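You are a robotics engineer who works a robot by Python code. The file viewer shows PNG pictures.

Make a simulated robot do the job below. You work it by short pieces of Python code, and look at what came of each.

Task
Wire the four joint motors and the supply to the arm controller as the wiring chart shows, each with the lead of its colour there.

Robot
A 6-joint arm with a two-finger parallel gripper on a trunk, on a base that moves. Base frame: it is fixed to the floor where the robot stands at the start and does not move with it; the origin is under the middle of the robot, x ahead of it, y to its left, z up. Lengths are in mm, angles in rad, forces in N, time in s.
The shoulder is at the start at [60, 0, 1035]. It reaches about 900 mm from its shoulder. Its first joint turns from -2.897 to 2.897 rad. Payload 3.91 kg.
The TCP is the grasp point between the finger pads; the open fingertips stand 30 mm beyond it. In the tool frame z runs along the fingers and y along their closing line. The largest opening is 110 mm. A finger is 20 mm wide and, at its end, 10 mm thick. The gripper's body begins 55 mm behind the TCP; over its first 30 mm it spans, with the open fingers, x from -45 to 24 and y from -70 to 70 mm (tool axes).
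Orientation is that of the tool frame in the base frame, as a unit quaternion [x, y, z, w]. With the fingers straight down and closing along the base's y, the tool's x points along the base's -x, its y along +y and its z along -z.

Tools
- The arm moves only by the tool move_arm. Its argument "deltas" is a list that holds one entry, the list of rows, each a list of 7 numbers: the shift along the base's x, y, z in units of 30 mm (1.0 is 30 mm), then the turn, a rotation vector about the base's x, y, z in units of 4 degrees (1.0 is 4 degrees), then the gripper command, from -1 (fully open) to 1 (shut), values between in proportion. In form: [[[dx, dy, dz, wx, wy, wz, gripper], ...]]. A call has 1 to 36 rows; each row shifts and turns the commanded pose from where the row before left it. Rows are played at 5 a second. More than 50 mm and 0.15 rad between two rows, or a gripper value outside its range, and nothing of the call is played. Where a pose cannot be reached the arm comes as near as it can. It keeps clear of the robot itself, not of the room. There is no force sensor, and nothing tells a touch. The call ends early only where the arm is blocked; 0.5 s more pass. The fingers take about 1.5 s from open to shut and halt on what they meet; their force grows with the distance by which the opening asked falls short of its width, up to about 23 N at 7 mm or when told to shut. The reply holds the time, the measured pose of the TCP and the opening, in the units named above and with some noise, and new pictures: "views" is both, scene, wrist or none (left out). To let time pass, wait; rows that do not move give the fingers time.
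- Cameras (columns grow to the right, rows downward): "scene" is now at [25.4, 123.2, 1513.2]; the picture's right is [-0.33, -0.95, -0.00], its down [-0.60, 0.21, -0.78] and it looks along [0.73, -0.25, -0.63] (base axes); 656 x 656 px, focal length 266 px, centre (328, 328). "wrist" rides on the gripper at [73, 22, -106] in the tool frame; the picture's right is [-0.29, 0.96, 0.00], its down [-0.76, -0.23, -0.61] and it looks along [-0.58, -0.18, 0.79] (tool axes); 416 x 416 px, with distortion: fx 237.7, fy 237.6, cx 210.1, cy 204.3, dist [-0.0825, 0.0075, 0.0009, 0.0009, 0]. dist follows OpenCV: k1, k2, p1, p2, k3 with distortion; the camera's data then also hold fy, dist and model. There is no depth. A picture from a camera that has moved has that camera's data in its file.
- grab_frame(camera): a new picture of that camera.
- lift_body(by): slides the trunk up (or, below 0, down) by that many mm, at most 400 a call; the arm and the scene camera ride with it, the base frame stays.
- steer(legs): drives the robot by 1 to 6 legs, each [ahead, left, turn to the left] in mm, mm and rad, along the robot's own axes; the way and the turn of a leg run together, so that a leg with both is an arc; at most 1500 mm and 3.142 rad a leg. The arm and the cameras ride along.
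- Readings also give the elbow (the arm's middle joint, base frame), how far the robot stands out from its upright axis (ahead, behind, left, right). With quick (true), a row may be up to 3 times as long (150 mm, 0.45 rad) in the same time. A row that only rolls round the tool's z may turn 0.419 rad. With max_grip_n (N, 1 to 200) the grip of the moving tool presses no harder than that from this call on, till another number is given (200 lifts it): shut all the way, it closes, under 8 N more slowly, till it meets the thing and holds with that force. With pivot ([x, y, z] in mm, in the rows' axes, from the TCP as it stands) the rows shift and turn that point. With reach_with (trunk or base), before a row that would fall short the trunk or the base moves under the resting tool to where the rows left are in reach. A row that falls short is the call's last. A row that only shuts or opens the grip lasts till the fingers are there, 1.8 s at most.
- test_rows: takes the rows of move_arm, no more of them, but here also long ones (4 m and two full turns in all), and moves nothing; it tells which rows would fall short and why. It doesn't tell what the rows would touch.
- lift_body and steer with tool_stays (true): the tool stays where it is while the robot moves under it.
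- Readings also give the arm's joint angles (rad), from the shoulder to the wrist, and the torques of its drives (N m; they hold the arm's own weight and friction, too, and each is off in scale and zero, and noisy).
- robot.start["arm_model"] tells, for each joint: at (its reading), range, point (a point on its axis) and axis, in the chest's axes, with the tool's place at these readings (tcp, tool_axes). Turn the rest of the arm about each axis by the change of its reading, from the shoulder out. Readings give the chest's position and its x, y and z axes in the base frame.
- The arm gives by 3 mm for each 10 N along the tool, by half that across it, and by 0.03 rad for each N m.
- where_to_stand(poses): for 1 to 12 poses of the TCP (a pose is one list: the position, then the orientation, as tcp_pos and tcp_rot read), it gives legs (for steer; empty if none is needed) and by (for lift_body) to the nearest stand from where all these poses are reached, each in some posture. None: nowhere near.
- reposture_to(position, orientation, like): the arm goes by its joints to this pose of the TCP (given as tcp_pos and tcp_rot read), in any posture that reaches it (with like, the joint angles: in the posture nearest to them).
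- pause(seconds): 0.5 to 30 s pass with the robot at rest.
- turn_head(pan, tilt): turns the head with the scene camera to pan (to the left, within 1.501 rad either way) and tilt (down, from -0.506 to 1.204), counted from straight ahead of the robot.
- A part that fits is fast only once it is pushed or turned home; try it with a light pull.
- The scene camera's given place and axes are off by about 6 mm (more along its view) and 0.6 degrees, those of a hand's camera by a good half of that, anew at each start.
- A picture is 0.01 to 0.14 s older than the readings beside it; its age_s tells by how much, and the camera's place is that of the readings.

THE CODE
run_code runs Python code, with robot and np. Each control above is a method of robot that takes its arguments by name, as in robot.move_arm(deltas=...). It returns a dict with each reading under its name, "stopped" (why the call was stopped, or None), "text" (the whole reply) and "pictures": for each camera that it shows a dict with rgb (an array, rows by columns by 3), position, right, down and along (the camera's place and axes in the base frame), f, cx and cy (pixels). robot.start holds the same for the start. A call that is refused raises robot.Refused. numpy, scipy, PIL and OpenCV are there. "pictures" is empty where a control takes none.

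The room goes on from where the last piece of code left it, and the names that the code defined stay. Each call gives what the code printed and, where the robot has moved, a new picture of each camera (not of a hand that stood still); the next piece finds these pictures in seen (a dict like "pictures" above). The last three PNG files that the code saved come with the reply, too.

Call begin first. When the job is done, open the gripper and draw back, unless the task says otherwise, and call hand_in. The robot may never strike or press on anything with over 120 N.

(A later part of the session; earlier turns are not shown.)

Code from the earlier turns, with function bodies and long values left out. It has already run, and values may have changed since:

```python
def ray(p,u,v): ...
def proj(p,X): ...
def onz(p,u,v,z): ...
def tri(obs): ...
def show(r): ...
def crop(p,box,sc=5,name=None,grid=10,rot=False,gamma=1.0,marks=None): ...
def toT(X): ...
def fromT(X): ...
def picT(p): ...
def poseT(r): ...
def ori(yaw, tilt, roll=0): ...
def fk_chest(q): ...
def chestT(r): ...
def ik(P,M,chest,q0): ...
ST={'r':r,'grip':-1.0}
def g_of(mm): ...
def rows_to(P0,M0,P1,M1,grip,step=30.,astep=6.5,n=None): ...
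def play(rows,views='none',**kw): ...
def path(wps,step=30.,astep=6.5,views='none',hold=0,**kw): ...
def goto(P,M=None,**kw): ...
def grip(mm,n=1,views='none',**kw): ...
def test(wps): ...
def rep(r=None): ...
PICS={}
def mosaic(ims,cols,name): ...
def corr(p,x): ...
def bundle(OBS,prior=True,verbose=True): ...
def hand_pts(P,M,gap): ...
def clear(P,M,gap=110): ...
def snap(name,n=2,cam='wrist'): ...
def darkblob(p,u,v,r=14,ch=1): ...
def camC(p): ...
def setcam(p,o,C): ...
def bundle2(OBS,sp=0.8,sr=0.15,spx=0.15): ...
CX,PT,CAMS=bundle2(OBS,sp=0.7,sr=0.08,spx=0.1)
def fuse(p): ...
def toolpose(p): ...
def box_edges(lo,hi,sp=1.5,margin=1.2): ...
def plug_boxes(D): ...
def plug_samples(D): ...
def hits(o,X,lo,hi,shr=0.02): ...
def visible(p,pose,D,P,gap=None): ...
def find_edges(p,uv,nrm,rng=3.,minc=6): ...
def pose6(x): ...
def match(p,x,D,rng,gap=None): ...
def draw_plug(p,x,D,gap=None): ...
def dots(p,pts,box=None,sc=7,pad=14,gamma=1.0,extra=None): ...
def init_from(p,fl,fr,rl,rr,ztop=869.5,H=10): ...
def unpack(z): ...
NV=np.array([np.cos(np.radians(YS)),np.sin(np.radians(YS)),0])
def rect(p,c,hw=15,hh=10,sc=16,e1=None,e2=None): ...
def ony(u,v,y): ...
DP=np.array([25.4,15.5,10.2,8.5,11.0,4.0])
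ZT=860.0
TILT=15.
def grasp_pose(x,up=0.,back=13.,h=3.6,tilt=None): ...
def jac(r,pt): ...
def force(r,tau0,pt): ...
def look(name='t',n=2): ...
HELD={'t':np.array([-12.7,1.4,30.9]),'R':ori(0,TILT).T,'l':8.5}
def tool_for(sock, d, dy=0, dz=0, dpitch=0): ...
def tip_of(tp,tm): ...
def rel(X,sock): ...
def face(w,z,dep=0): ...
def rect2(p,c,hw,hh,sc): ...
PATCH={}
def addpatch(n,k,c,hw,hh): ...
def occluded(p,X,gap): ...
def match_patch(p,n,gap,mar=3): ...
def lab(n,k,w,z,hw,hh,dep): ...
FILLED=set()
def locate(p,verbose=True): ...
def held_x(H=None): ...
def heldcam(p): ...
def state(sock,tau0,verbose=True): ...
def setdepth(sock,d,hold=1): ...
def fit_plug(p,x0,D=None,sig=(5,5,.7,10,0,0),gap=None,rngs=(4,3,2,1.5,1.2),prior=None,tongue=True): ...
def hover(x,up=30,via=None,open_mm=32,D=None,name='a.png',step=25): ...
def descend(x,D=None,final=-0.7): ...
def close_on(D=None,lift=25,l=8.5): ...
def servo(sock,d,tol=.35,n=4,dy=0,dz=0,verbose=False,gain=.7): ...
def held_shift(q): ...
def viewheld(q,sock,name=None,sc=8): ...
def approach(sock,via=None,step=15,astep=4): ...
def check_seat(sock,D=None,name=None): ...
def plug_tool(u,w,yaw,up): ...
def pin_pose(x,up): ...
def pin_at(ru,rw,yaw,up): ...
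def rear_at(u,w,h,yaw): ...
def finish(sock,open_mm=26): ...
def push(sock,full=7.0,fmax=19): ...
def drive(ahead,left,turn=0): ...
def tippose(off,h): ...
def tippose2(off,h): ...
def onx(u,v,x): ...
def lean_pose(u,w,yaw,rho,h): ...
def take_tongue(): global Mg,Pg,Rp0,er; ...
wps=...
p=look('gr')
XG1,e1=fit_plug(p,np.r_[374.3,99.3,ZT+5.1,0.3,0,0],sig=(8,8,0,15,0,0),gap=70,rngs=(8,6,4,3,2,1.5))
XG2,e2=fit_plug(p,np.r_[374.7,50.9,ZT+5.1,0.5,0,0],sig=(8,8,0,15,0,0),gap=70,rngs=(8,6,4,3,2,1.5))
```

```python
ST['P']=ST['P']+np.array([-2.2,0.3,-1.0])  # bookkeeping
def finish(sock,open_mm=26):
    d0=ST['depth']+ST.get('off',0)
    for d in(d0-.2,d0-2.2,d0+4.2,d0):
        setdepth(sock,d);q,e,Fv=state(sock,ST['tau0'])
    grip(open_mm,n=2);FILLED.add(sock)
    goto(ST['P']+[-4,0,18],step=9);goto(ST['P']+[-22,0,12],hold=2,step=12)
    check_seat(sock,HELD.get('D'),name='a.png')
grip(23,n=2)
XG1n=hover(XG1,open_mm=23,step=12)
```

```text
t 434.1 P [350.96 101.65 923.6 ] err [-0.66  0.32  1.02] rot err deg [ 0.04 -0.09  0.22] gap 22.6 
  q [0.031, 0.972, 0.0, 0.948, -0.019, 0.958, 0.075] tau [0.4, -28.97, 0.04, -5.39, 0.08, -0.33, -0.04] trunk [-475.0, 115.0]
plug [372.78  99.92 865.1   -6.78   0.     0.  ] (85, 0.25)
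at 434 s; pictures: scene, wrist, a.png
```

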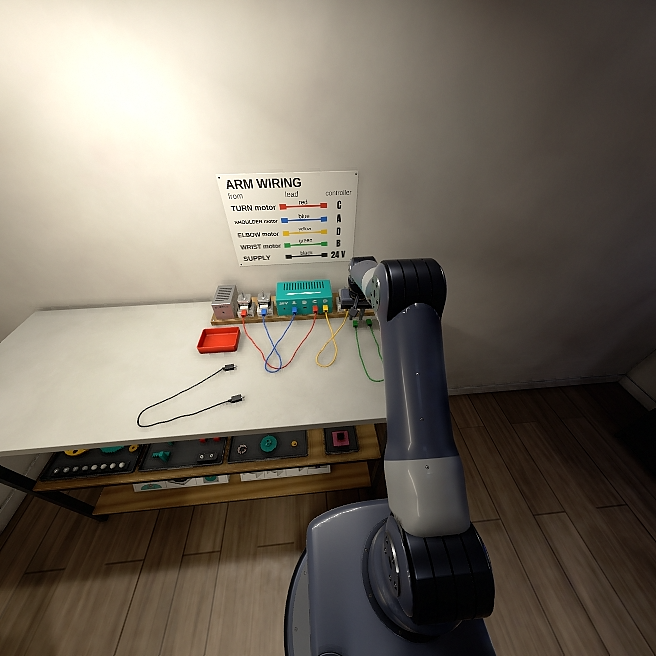

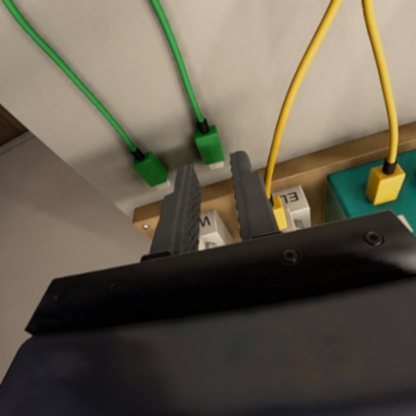

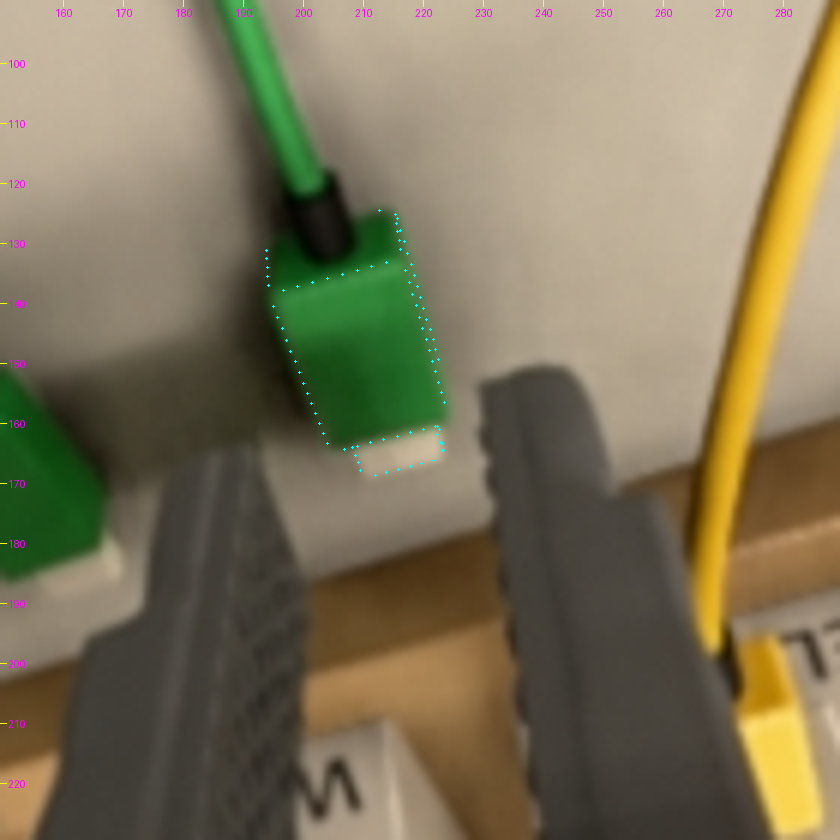

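```python
x=descend(XG1n);close_on(lift=20)
wps=[rear_at(325,100,80,-3),rear_at(300,135,130,0),rear_at(300,220,135,0),rear_at(335,275,100,0)]
print(test(wps+[tool_for('B',20),tool_for('B',-14)]))
if abs(HELD['t'][0]+12.9)<2 and 14<ST['r']['finger_gap']<16:
    path(wps,step=12,hold=2);rep()
```

```text
up 12 plug [372.99 100.85  -6.31] (56, 0.26) tool err [-0.03  0.53 -0.53]
 up 6 plug [373.43 100.2   -6.17] (60, 0.19) tool err [0.03 0.14 0.9 ]
 up 2.5 plug [371.54 100.96  -6.12] (53, 0.24) tool err [-0.99  0.39 -0.86]
 at grasp: plug in tool [-12.1    0.79  30.35] yaw diff -1.9127553181189603 F [ 0.73  0.01 -1.14] z err -0.9213640817040414
gap 15.0
held [-12.12   2.06  31.01] (36, 0.14)
after lift [ 0.24 -0.2   0.    0.    0.    0.  ] (39, 0.29)
every row is in reach
t 446.1 P [351.04 274.74 990.1 ] err [ 0.77  1.8  -1.71] rot err deg [ 0.03  0.01 -0.1 ] gap 15.0 
  q [-0.246, 0.953, 0.0, 0.773, -0.07, 1.162, 0.267] tau [0.29, -29.59, -0.1, -6.16, -0.03, -0.35, 0.0] trunk [-475.0, 115.0]
at 446 s; pictures: scene, wrist, a.png
```

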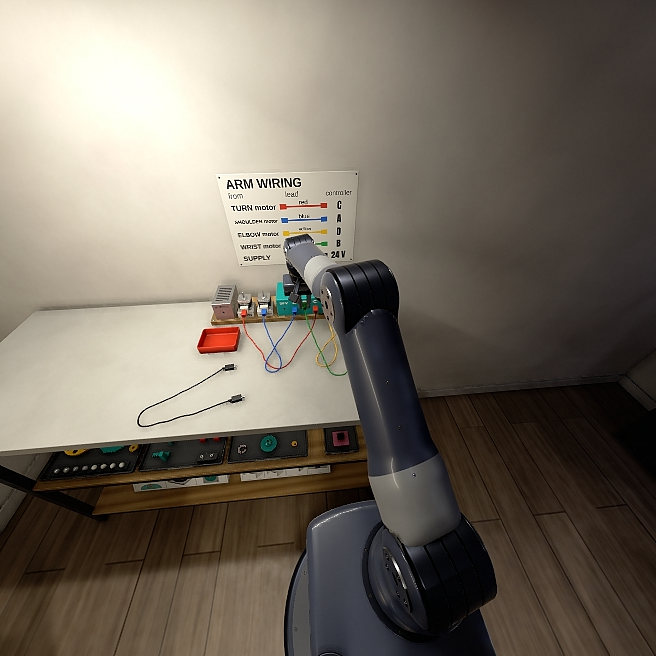

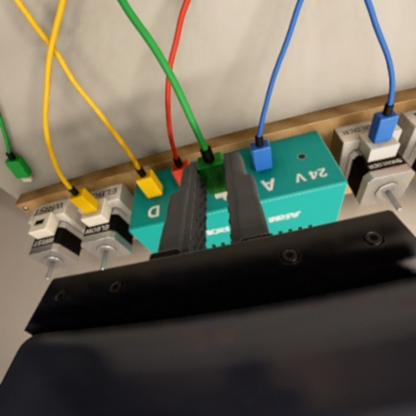

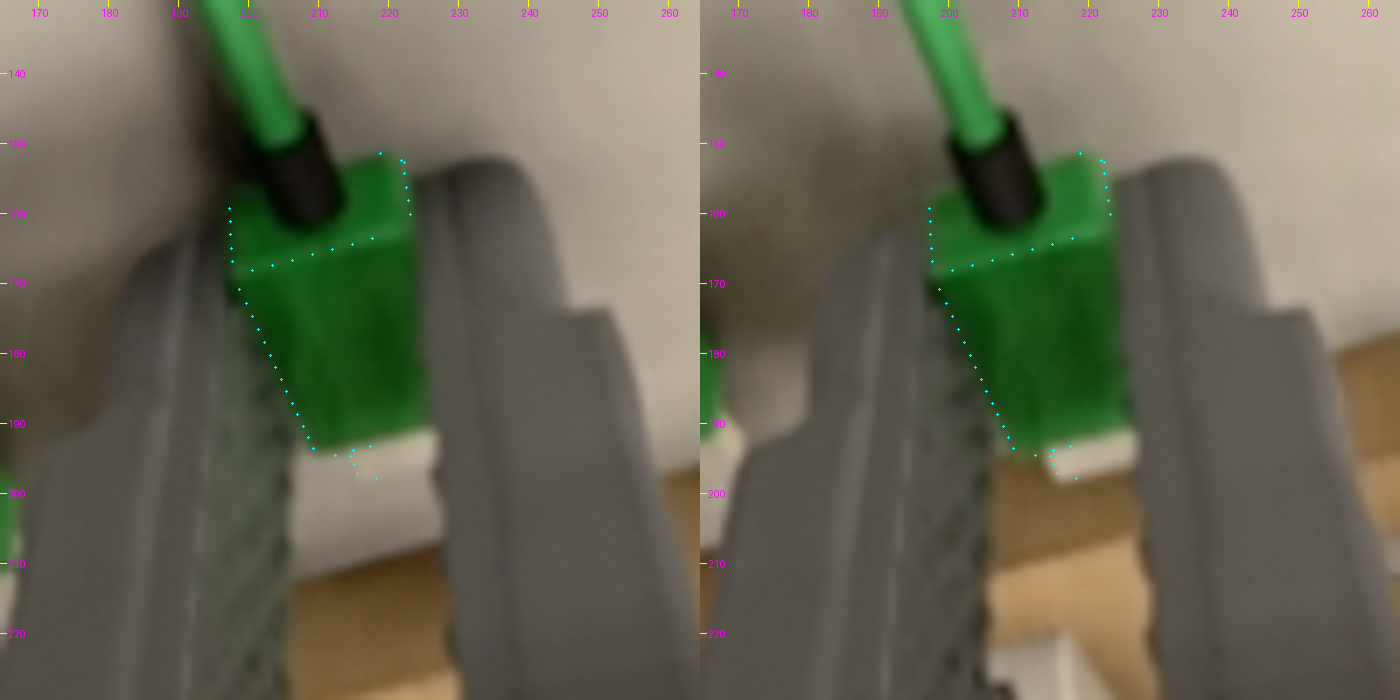

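```python
HELD['t'][1]=1.65
q=approach('B')
ok=push('B')
```

```text
clear [('ctrl', 27.5), ('board', 32.7)]
t 447.6 P [366.62 275.62 937.1 ] err [ 0.87  1.5  -0.59] rot err deg [0.13 0.   0.02] gap 15.0 
  q [-0.243, 1.054, 0.0, 0.747, -0.072, 1.087, 0.284] tau [0.07, -30.21, -0.1, -6.11, -0.01, -0.27, 0.0] trunk [-475.0, 115.0]
  loc ['V', 'WR', 'mEL1', 'mWR2', 'mSH2'] dx [-0.2  -0.38  0.82] [ 0.01 -0.01  0.05] res 0.2
 servo e [-11.97   0.74  -1.51] rot [ 0.14 -0.05 -0.05]
  loc ['V', 'mEL1', 'mSH2'] dx [-0.19 -0.6   0.53] [ 0.01 -0.01  0.02] res 0.2
 servo e [ 0.31  0.25 -0.68] rot [ 0.16 -0.06  0.02]
 servo e [-4.2   0.24 -0.68] rot [ 0.16 -0.06  0.02]
 servo e [-0.38  0.62  0.18] rot [ 0.16 -0.01  0.02]
 servo e [ 0.43 -0.19  0.09] rot [ 0.15 -0.09 -0.  ]
shift in hand 0.45
 cmd [-1.96 -1.12  1.4 ] tip [-1.24 -0.36  0.2 ] F [ 0.05  0.06 -0.18] rot [0.15 0.03 0.04] gap 15.0
 cmd [-0.46 -1.12  1.4 ] tip [ 0.01 -0.54  0.5 ] F [ 0.48 -0.23 -1.22] rot [ 0.14 -0.06 -0.01] gap 15.0
 cmd [ 1.04 -1.12  1.4 ] tip [ 0.81 -0.21  0.5 ] F [ 2.51  0.24 -0.76] rot [ 0.1   0.03 -0.03] gap 15.0
 cmd [ 2.54 -1.12  1.4 ] tip [ 1.82 -0.28  0.51] F [ 4.87  0.09 -1.67] rot [ 0.11  0.2  -0.01] gap 15.0
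 cmd [ 4.04 -1.12  1.4 ] tip [ 2.35 -0.04  0.49] F [ 8.24  1.06 -2.55] rot [ 0.03  0.4  -0.09] gap 15.0
 cmd [ 5.54 -1.12  1.4 ] tip [3.42 0.1  0.5 ] F [10.36  1.59 -2.27] rot [ 0.07  0.48 -0.06] gap 15.0
 cmd [ 7.04 -1.12  1.4 ] tip [4.33 0.11 0.48] F [14.35  0.98 -4.08] rot [ 0.11  0.55 -0.02] gap 15.0
 cmd [ 8.54 -1.12  1.4 ] tip [6.29 0.23 0.48] F [11.86  1.42 -4.26] rot [ 0.08  0.45 -0.06] gap 15.0
 cmd [10.04 -1.12  1.4 ] tip [7.32 0.2  0.47] F [10.59  0.47 -3.4 ] rot [0.15 0.44 0.  ] gap 15.0
 cmd [11.54 -1.12  1.4 ] tip [8.34 0.21 0.4 ] F [13.72  0.64 -4.78] rot [ 0.07  0.63 -0.08] gap 15.0
 cmd [13.04 -1.12  1.4 ] tip [8.35 0.19 0.42] F [18.75  1.   -5.11] rot [ 0.1   0.83 -0.02] gap 15.0
shift in hand 0.48 ok True
at 456 s; pictures: scene, wrist, a.png
```

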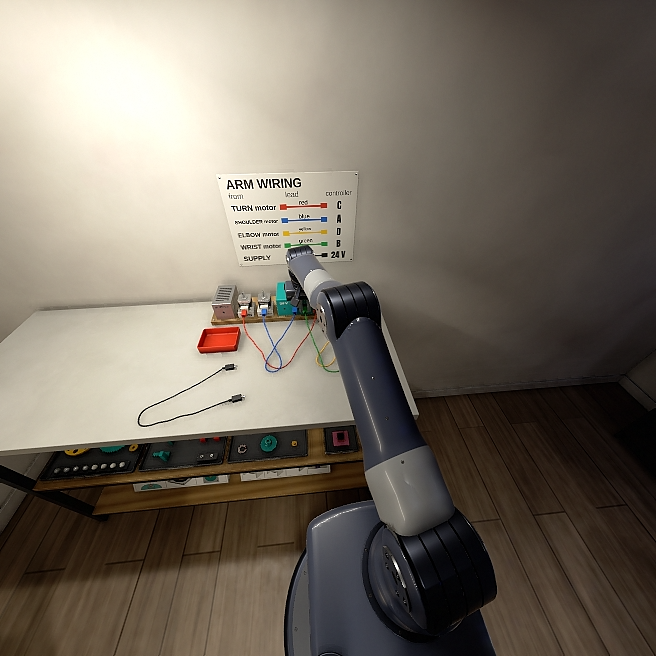

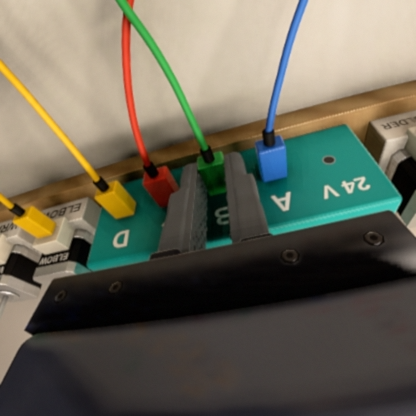

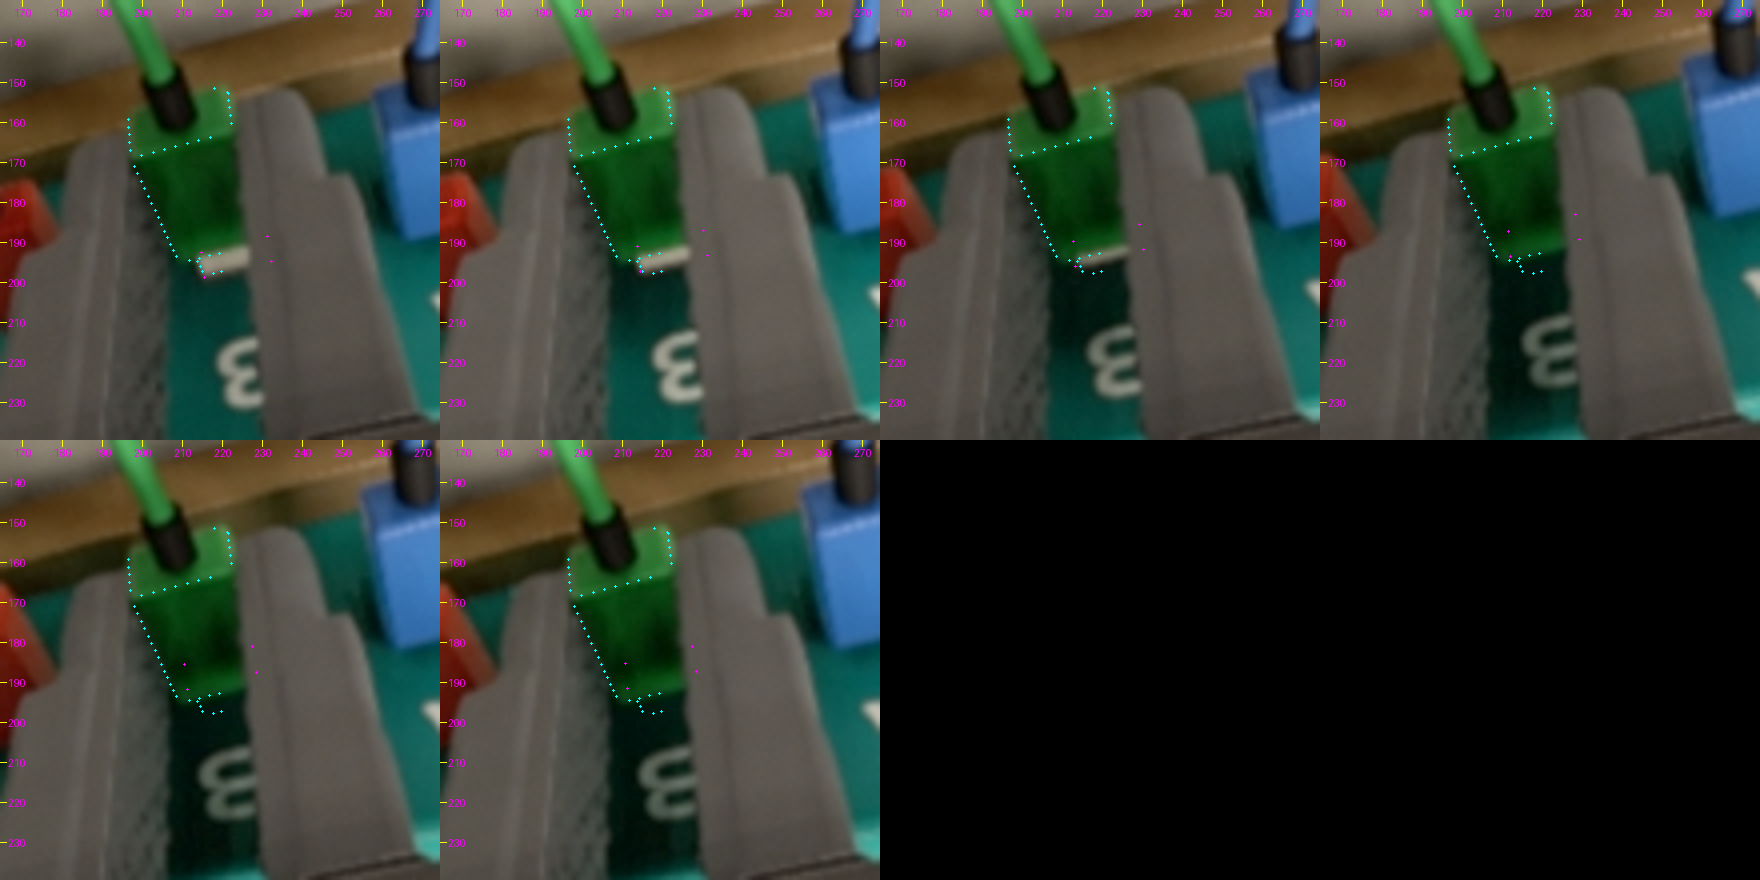

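```python
finish('B',open_mm=23)
goto(ST['P']+[-10,0,20])
ST['grip']=g_of(50)
goto((340,50,975),ori(0,TILT),hold=3);rep()
p=look('gr')
XG2,e2=fit_plug(p,XG2,sig=(8,8,0,15,0,0),gap=50,rngs=(8,6,4,3,2,1.5));print(XG2,e2)
dots(p,draw_plug(p,XG2,DP,50),box=(140,60,300,200),sc=6).save('b.png')
```

```text
cmd [ 7.56 -1.12  1.4 ] tip [8.36 0.18 0.49] F [ 5.17 -0.15 -2.48] rot [ 0.16  0.09 -0.01] gap 15.0
 cmd [ 5.56 -1.12  1.4 ] tip [8.32 0.18 0.53] F [-3.01 -2.   -0.93] rot [ 0.21 -0.28  0.06] gap 15.0
 cmd [11.96 -1.12  1.4 ] tip [8.33 0.18 0.4 ] F [16.2   2.43 -5.11] rot [ 0.01  0.74 -0.06] gap 15.0
 cmd [ 7.76 -1.12  1.4 ] tip [8.36 0.2  0.49] F [ 1.2  -0.18 -0.16] rot [ 0.07  0.06 -0.04] gap 15.0
  loc ['V', 'WR', 'l24', 'lV', 'mSH2'] dx [ 0.18 -0.65 -0.39] [-0.02 -0.02 -0.03] res 0.33
B housing front rel. to face [0.02 0.09 0.  ] [-1.33  0.    0.  ] (31, 0.28)
t 464.3 P [342.16  49.72 972.9 ] err [ 2.16 -0.28 -2.1 ] rot err deg [0.18 0.18 0.18] gap 50.3 
  q [0.133, 0.901, 0.0, 0.92, 0.042, 1.066, -0.15] tau [-0.37, -28.02, -0.05, -5.86, 0.02, -0.34, 0.02] trunk [-475.0, 115.0]
[373.72  48.33 865.1  -19.06   0.     0.  ] (92, 0.24)
at 464 s; pictures: scene, wrist, a.png, b.png
```

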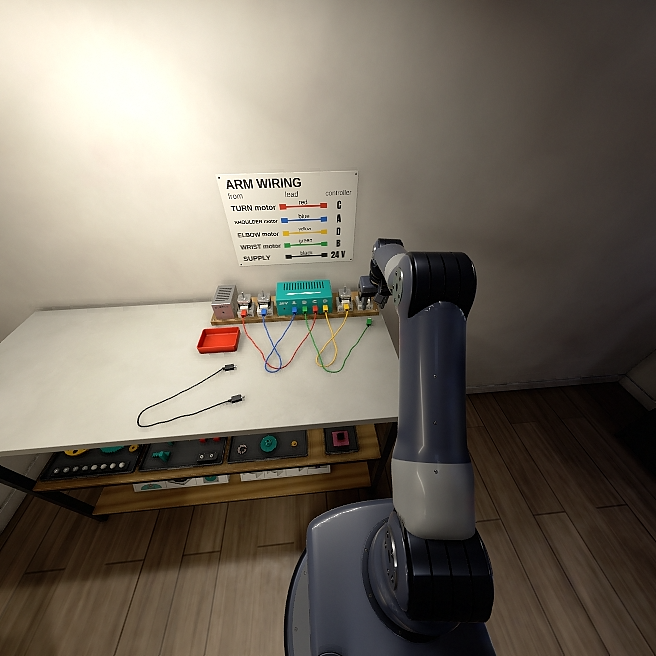

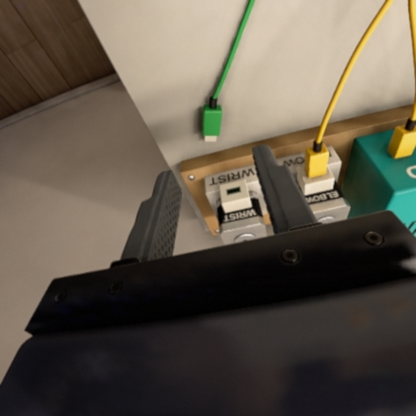

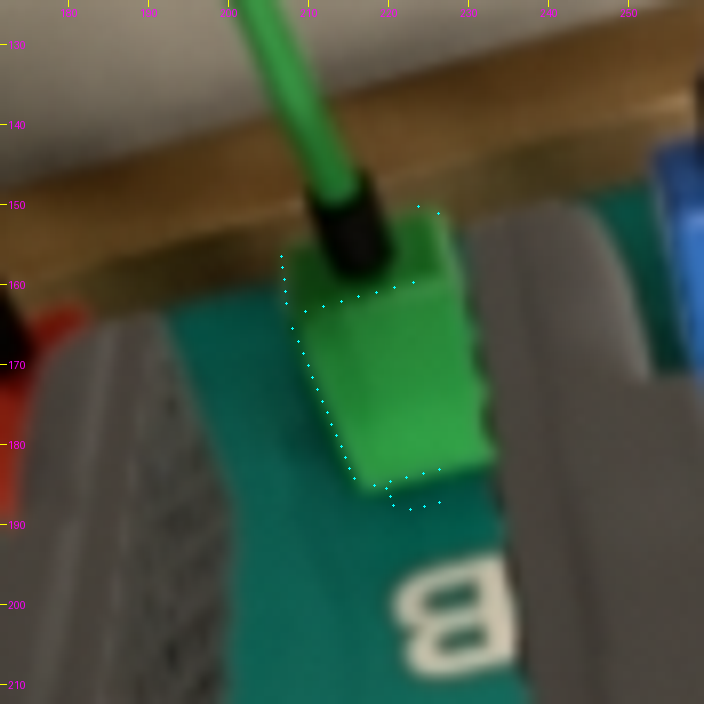

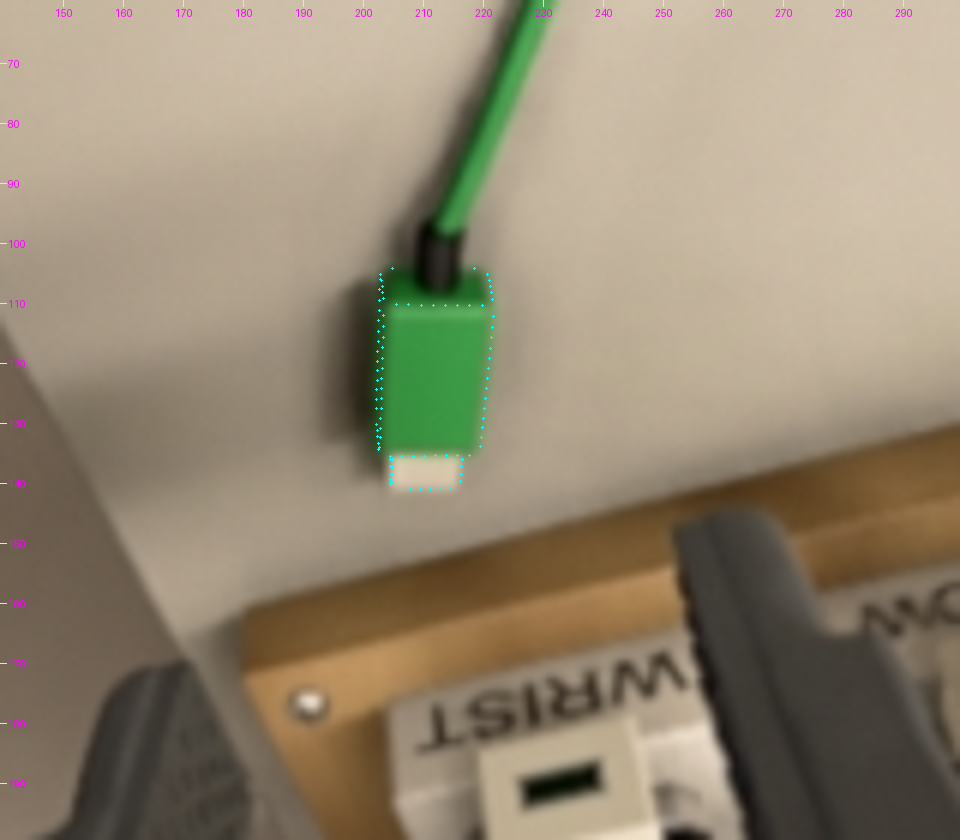

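```python
pg=locate(PICS['gr'])
Xs,e=tri([(CAMS['d2'],140.5,157),(CAMS['d3'],168,180),(CAMS['d4'],123,147.5),(CAMS['d1'],88,183.5)]);print(Xs,e)
CAMS['gr']=pg;addpatch('mscR','gr',onz(pg,191,177,Xs[2]),7,5);print(PATCH['mscR']['c'])
Xs2,e=tri([(CAMS['d6'],402,94),(CAMS['d7'],302,109),(CAMS['d8'],285.5,152),(CAMS['d9'],298,95)]);print(Xs2,e)
print(clear(*grasp_pose(XG2),32))
XG2n=hover(XG2,open_mm=30,step=12,name=None)
x=descend(XG2n);close_on(lift=20)
HELD['t'][1]=1.65
if abs(HELD['t'][0]+12.9)<2 and 14<ST['r']['finger_gap']<16:
    q=approach('WR',via=[rear_at(338,58,48,-8)]);viewheld(q,'WR','b.png')
```

```text
loc ['WR', 'mWR2'] dx [-0.77  1.12  0.11] [-0.02 -0.02  0.  ] res 0.03
[411.31  14.1  878.35] [0.2, 0.1, 0.2, 0.1]
[411.56  13.94 878.35]
[421.79 599.85 877.53] [0.2, 0.2, 0.2, 0.1]
[('table', -1.0), ('mR', 3.4)]
t 466.0 P [355.14  54.06 923.  ] err [1.57 0.46 0.42] rot err deg [ 0.06 -0.15  0.12] gap 29.9 
  q [0.093, 0.995, 0.0, 0.911, -0.072, 0.979, 0.272] tau [0.32, -28.44, 0.08, -5.78, 0.01, -0.36, -0.02] trunk [-475.0, 115.0]
plug [375.12  47.27 865.1  -20.8    0.     0.  ] (87, 0.22)
 up 12 plug [374.28  47.79 -20.  ] (85, 0.27) tool err [ 0.32  1.26 -0.89]
 up 6 plug [374.07  46.82 -19.78] (88, 0.27) tool err [ 0.2   0.58 -1.77]
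 up 2.5 plug [373.53  48.03 -19.94] (88, 0.27) tool err [-0.2   1.38 -1.58]
 at grasp: plug in tool [-12.94   1.38  31.62] yaw diff 0.061361530784679985 F [ 0.43  0.01 -0.87] z err 0.041454927361201044
gap 14.8
held [-12.17   1.88  31.77] (40, 0.28)
after lift [ 0.13 -0.02  0.    0.    0.    0.  ] (38, 0.23)
clear [('mR', 28.3), ('board', 35.2)]
t 473.0 P [362.67  54.64 936.6 ] err [ 0.67  0.88 -1.85] rot err deg [ 0.25  0.14 -0.22] gap 14.8 
  q [0.117, 0.998, 0.0, 0.85, 0.033, 1.033, -0.11] tau [-0.01, -29.69, -0.02, -5.78, 0.05, -0.36, 0.03] trunk [-475.0, 115.0]
  loc ['mEL2'] dx [ 0.49  0.78 -0.08] [-0.02  0.01  0.01] res 0.04
 servo e [-11.85   0.61  -0.86] rot [ 0.19  0.07 -0.27]
  loc ['mEL2'] dx [-0.29  0.31  0.16] [-0.01 -0.01  0.  ] res 0.02
 servo e [ 0.36  0.63 -1.08] rot [ 0.23  0.06 -0.3 ]
 servo e [-4.14  0.63 -1.07] rot [ 0.23  0.06 -0.3 ]
 servo e [-0.15 -0.06  1.27] rot [ 0.13  0.13 -0.29]
 servo e [-0.18  0.25  0.12] rot [ 0.21  0.07 -0.27]
shift in hand 0.8
at 475 s; pictures: scene, wrist, a.png, b.png
```

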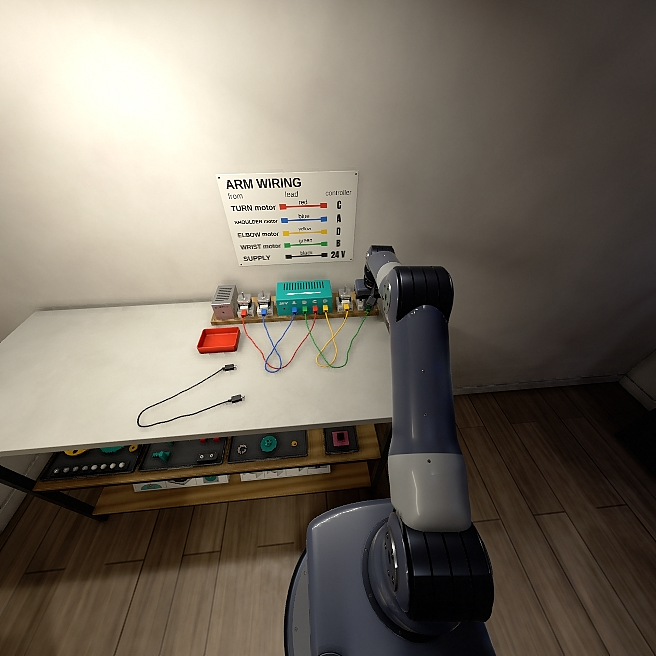

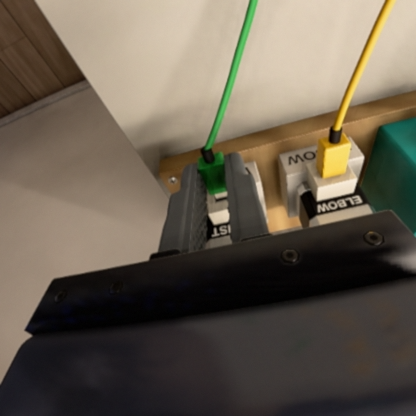

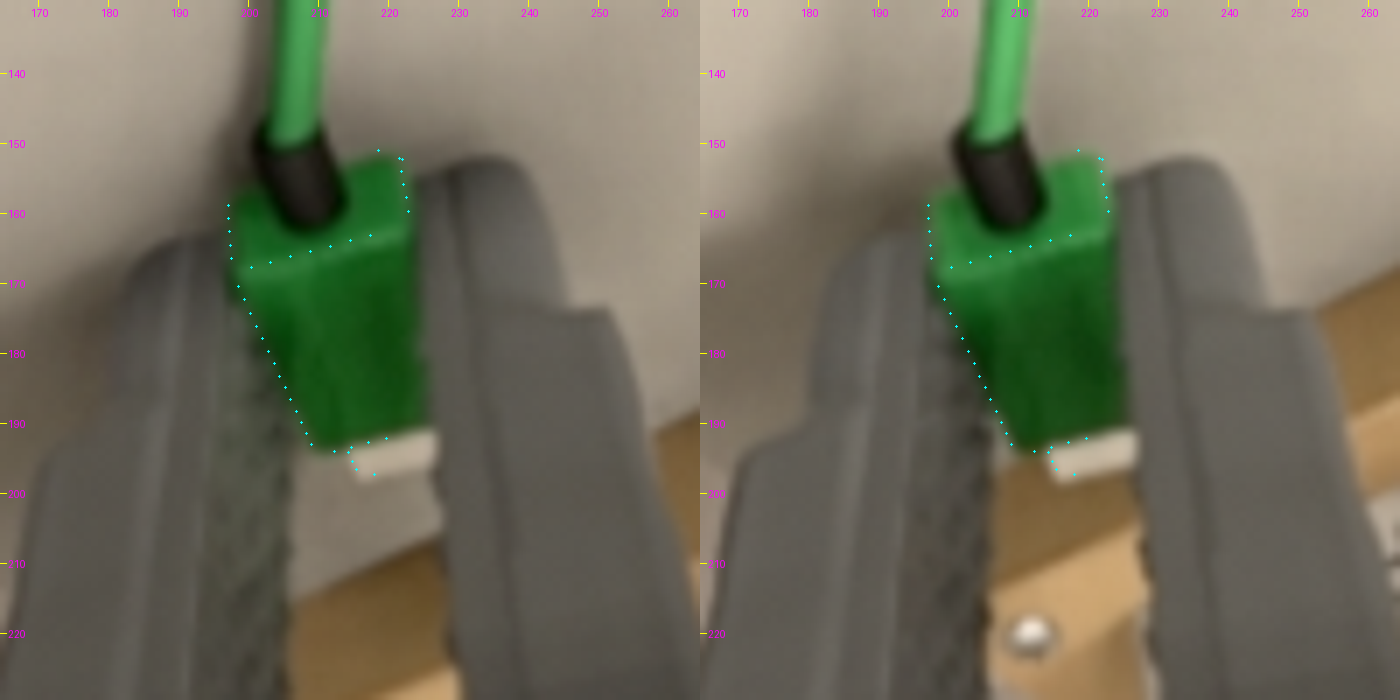

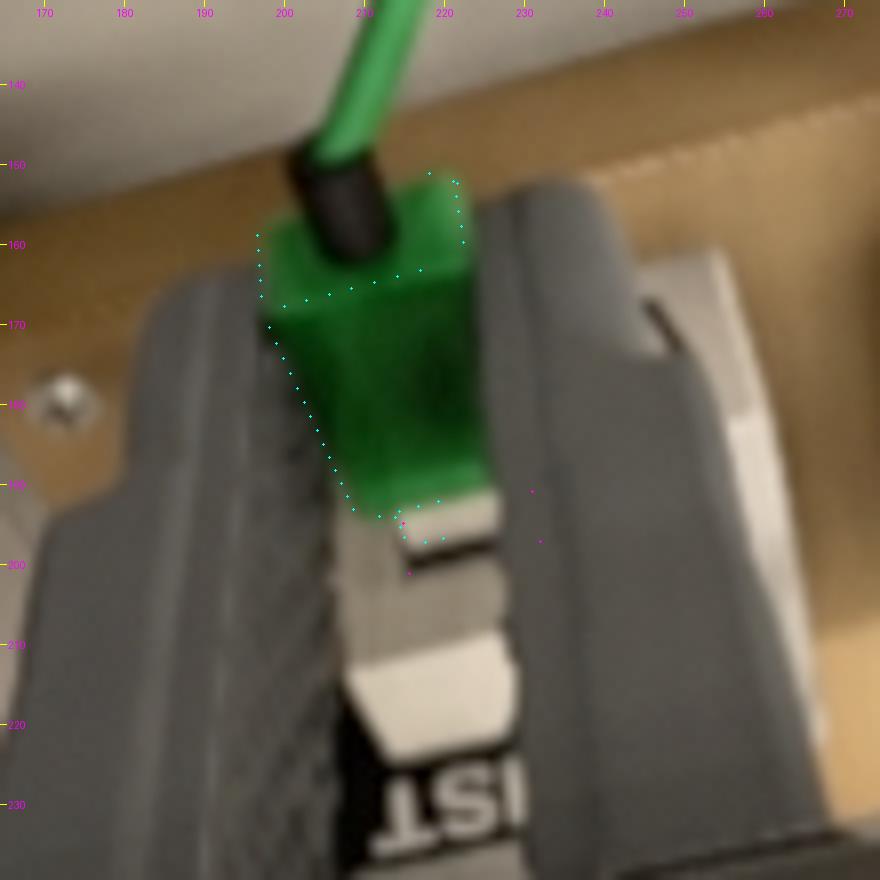

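```python
ok=push('WR')
```

```text
cmd [-2.36 -0.83  0.47] tip [-0.88  0.44  0.93] F [ 1.69  0.11 -1.57] rot [ 0.14  0.07 -0.3 ] gap 14.8
 cmd [-0.86 -0.83  0.47] tip [0.19 0.2  0.94] F [ 2.83  0.48 -2.77] rot [ 0.11 -0.04 -0.21] gap 14.8
 cmd [ 0.64 -0.83  0.47] tip [0.95 0.29 0.9 ] F [ 6.68 -0.02 -5.83] rot [ 0.09  0.05 -0.29] gap 14.8
 cmd [ 2.14 -0.83  0.47] tip [1.3  0.24 0.88] F [ 8.62 -1.07 -4.96] rot [ 0.2   0.38 -0.18] gap 14.8
 cmd [ 3.64 -0.83  0.47] tip [2.31 0.25 0.68] F [10.7  -1.75 -4.99] rot [ 0.34  0.46 -0.1 ] gap 14.8
 cmd [ 5.14 -0.83  0.47] tip [2.72 0.07 1.31] F [13.7  -2.31 -4.94] rot [ 0.27  0.69 -0.11] gap 14.8
 cmd [ 6.64 -0.83  0.47] tip [5.2  0.04 1.38] F [12.13 -0.78 -6.22] rot [ 0.23  0.43 -0.22] gap 14.8
 cmd [ 8.14 -0.83  0.47] tip [6.13 0.1  1.15] F [11.61 -1.56 -6.01] rot [ 0.28  0.39 -0.18] gap 14.8
 cmd [ 9.64 -0.83  0.47] tip [7.18 0.18 0.95] F [14.22 -0.68 -6.18] rot [ 0.25  0.55 -0.21] gap 14.8
 cmd [11.14 -0.83  0.47] tip [7.29 0.22 0.9 ] F [16.44 -1.98 -7.49] rot [ 0.29  0.58 -0.08] gap 14.8
shift in hand 0.82 ok True
at 480 s; pictures: scene, wrist, a.png
```

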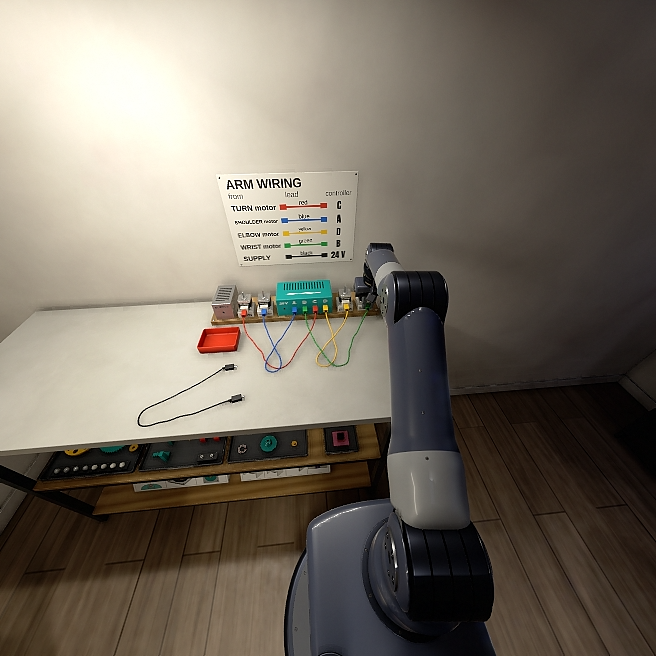

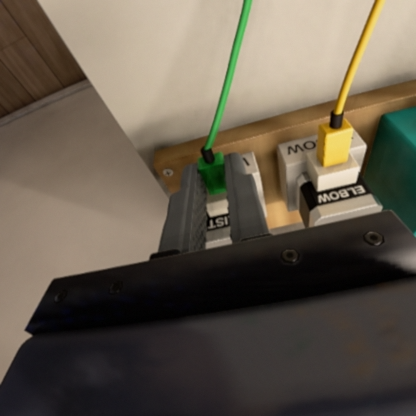

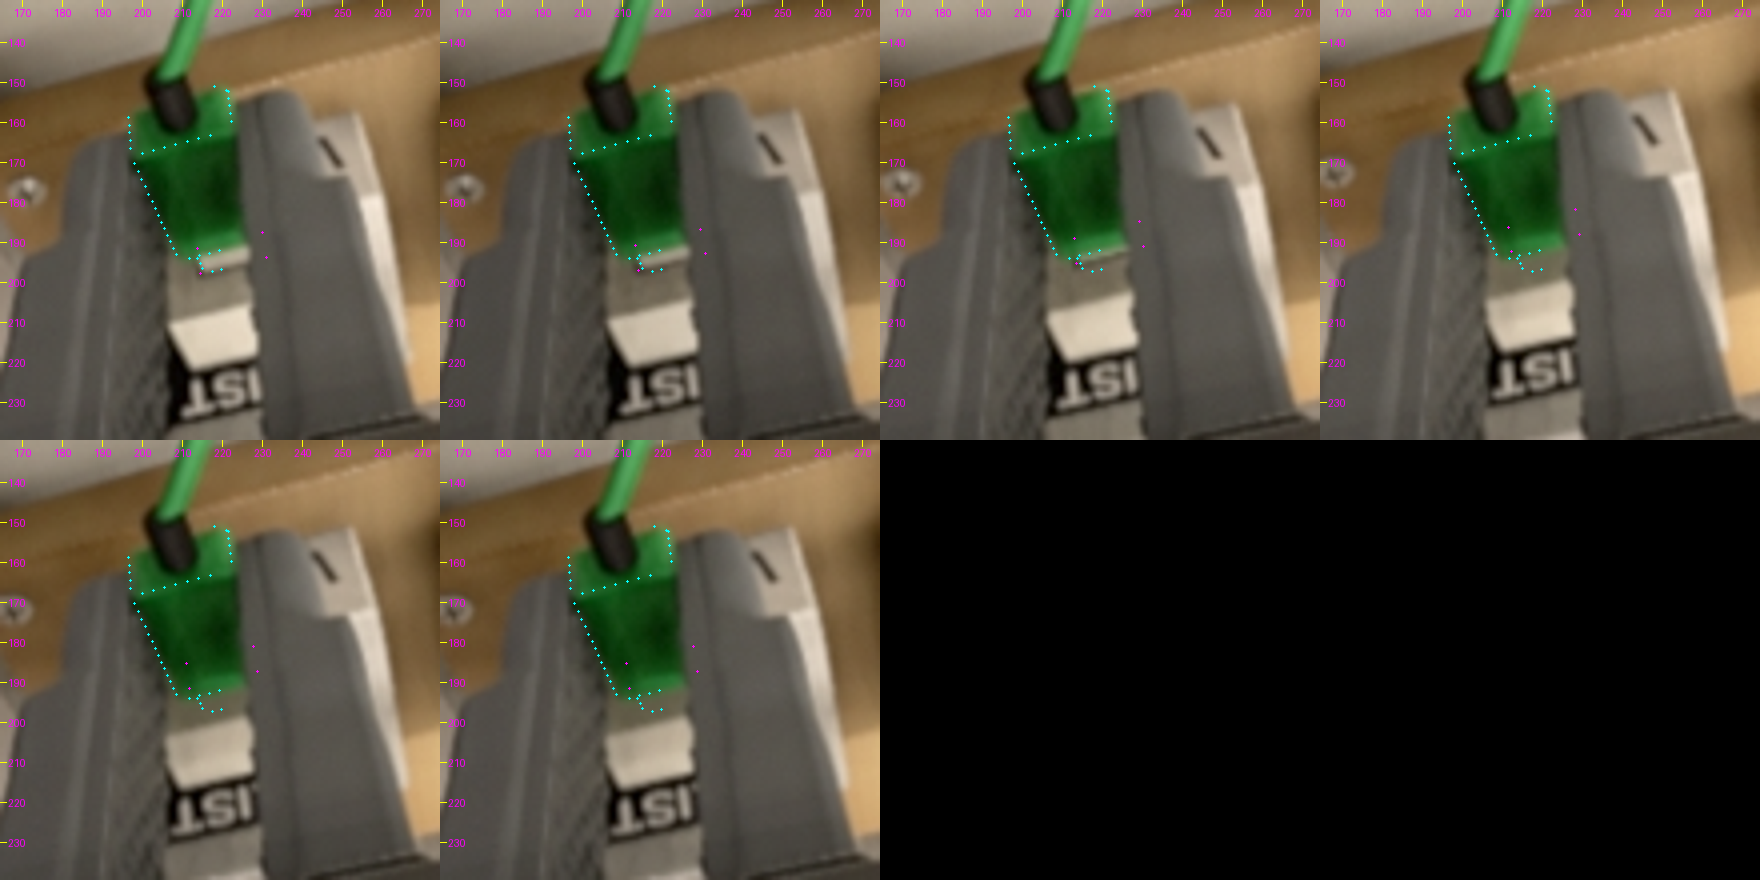

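```python
goto(ST['P']+NV*1.0,hold=1);q,e,Fv=state('WR',ST['tau0']);ST['depth']=e[0]
finish('WR')
goto((250,120,1080),ori(0,15))
r=drive(0,330)
ST['grip']=g_of(90)
goto((170,500,990),ori(-50,8),hold=3);rep()
p=look('kk');crop(p,(40,20,376,260),3.5,'b.png',grid=20,gamma=.8)
```

```text
cmd [12.14 -0.83  0.47] tip [6.95 0.13 1.08] F [19.5  -1.02 -8.24] rot [ 0.3   0.74 -0.31] gap 14.8
 cmd [ 5.48 -0.83  0.47] tip [6.81 0.   1.47] F [ 1.47 -1.01 -3.78] rot [ 0.27 -0.03 -0.11] gap 14.8
 cmd [ 3.48 -0.83  0.47] tip [7.25 0.17 0.79] F [-5.59 -0.53 -2.59] rot [ 0.31 -0.49 -0.24] gap 14.8
 cmd [ 9.88 -0.83  0.47] tip [7.27 0.2  0.9 ] F [13.92 -0.67 -6.57] rot [ 0.21  0.44 -0.2 ] gap 14.8
 cmd [ 5.68 -0.83  0.47] tip [7.04 0.11 1.13] F [ 2.01 -0.79 -4.04] rot [ 0.24 -0.09 -0.17] gap 14.8
  loc ['mEL2'] dx [-0.27 -0.    0.09] [-0.   -0.01 -0.  ] res 0.02
WR housing front rel. to face [-0.06  0.7   0.  ] [0.69 0.   0.  ] (35, 0.27)
None chest [-351.72  452.45 1035.7 ] heading -0.12405892144671685
t 493.1 P [171.69 501.19 989.3 ] err [ 1.69  1.19 -0.7 ] rot err deg [-0.04 -0.19 -0.01] gap 90.2 
  q [-0.157, 0.529, 0.0, 1.484, -0.138, 1.058, 1.094] tau [-0.27, -18.61, -0.03, -5.36, -0.07, 0.02, 0.03] trunk [-475.0, 115.0]
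at 493 s; pictures: scene, wrist, a.png, b.png
```

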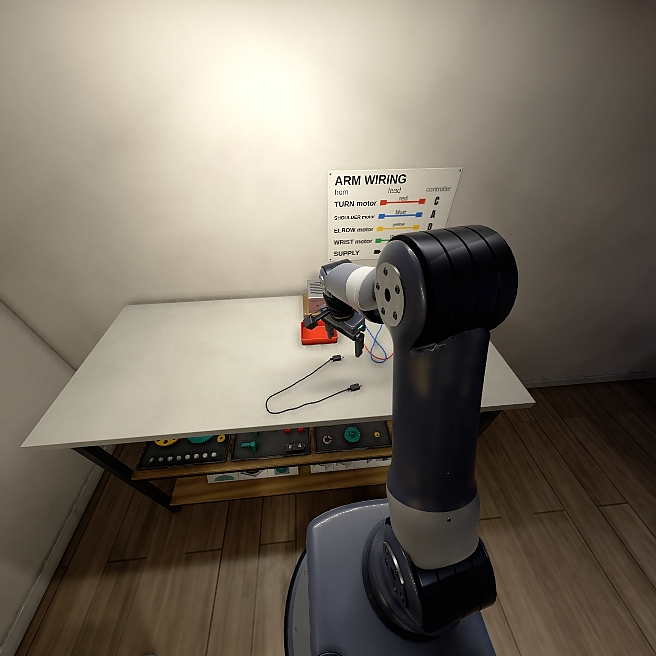

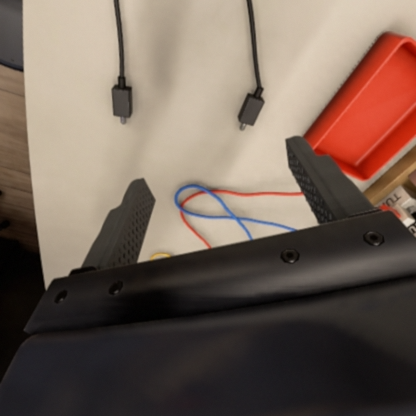

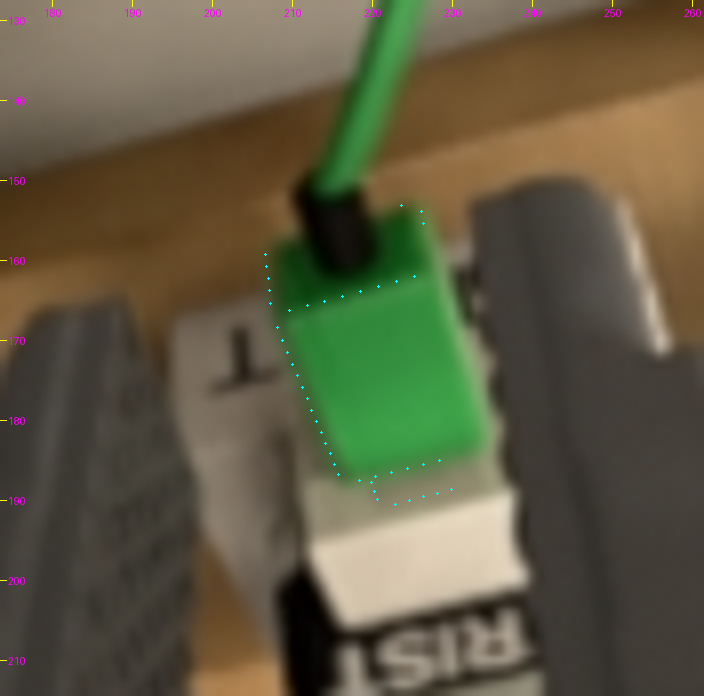

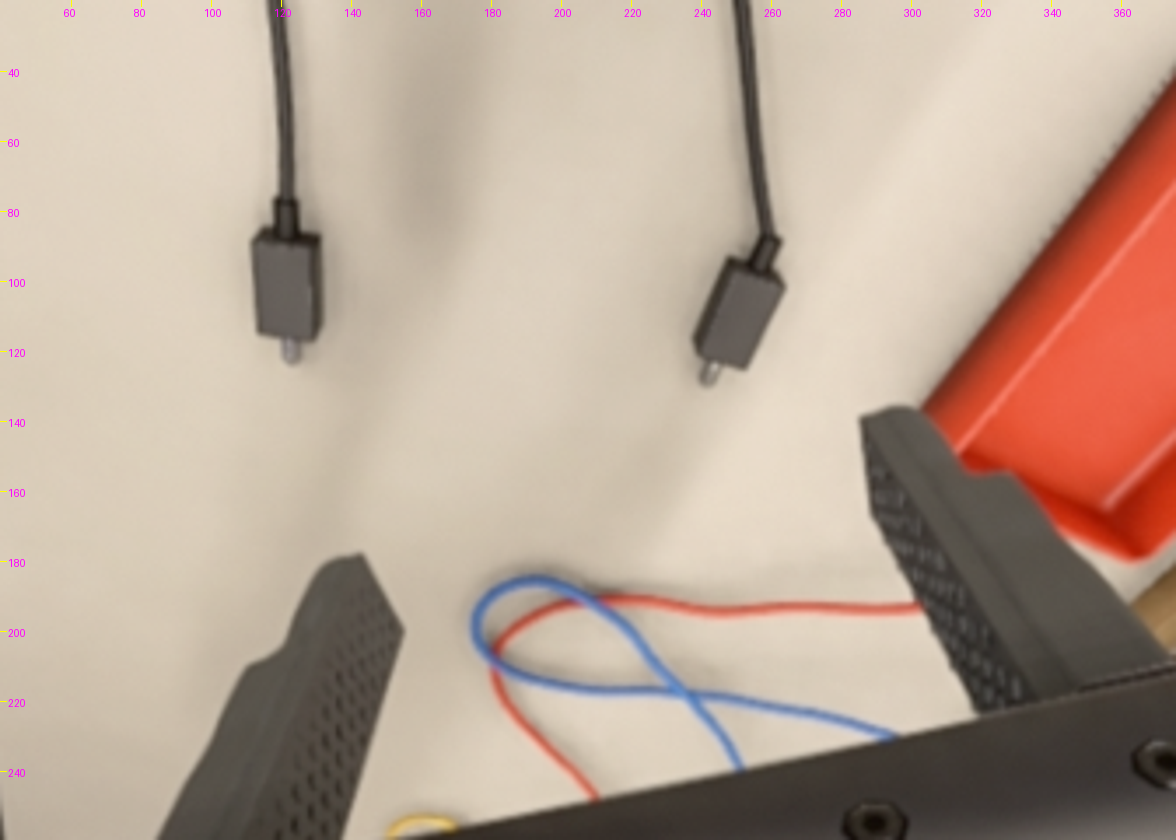

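```python
DK=np.array([24.8,14.9,10.1,8.5,4.2,3.2])
p=PICS['kk']
XK1=fit_plug(p,init_from(p,(129,117),(112.5,114.5),(129.5,90),(110.5,88.5),870.1,10.1),DK,sig=(5,5,0,10,0,0),tongue=False)
XK2=fit_plug(p,init_from(p,(252.5,125),(239.5,121),(263.5,101.5),(249,97),870.1,10.1),DK,sig=(5,5,0,10,0,0),tongue=False);print(XK1,XK2)
XK1,XK2=XK1[0],XK2[0]
print(clear(*grasp_pose(XK2),30))
XK2n=hover(XK2,D=DK,open_mm=30,name='b.png')
x=descend(XK2n,DK);close_on(DK,lift=20)
```

```text
(array([100.59, 465.45, 865.05, -78.52,   0.  ,   0.  ]), (69, 0.22)) (array([211.13, 501.92, 865.05, -84.73,   0.  ,   0.  ]), (69, 0.15))
[('table', -1.0), ('tray', 29.1)]
t 495.2 P [208.51 524.79 920.6 ] err [ 0.88  2.34 -1.98] rot err deg [ 0.01  0.   -0.02] gap 30.3 
  q [-0.244, 0.778, 0.0, 1.319, -0.29, 1.101, 1.862] tau [0.02, -24.27, -0.09, -4.83, -0.11, 0.18, 0.03] trunk [-475.0, 115.0]
plug [210.96 502.56 865.05 -85.1    0.     0.  ] (89, 0.34)
 up 12 plug [211.1 502.6 -85.2] (89, 0.33) tool err [-0.86  2.08 -0.56]
 up 6 plug [211.43 502.17 -85.42] (88, 0.37) tool err [-0.1   1.14 -0.04]
 up 2.5 plug [210.4  501.18 -85.46] (88, 0.32) tool err [-1.59  1.2  -0.38]
 at grasp: plug in tool [-13.88   2.32  32.06] yaw diff 0.31609694472093963 F [-0.26 -0.33  0.14] z err 0.1541711059823001
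gap 15.2
held [-13.62   1.35  31.69] (30, 0.31)
after lift [-0.    0.27  0.    0.    0.    0.  ] (30, 0.27)
at 501 s; pictures: scene, wrist, b.png, a.png
```

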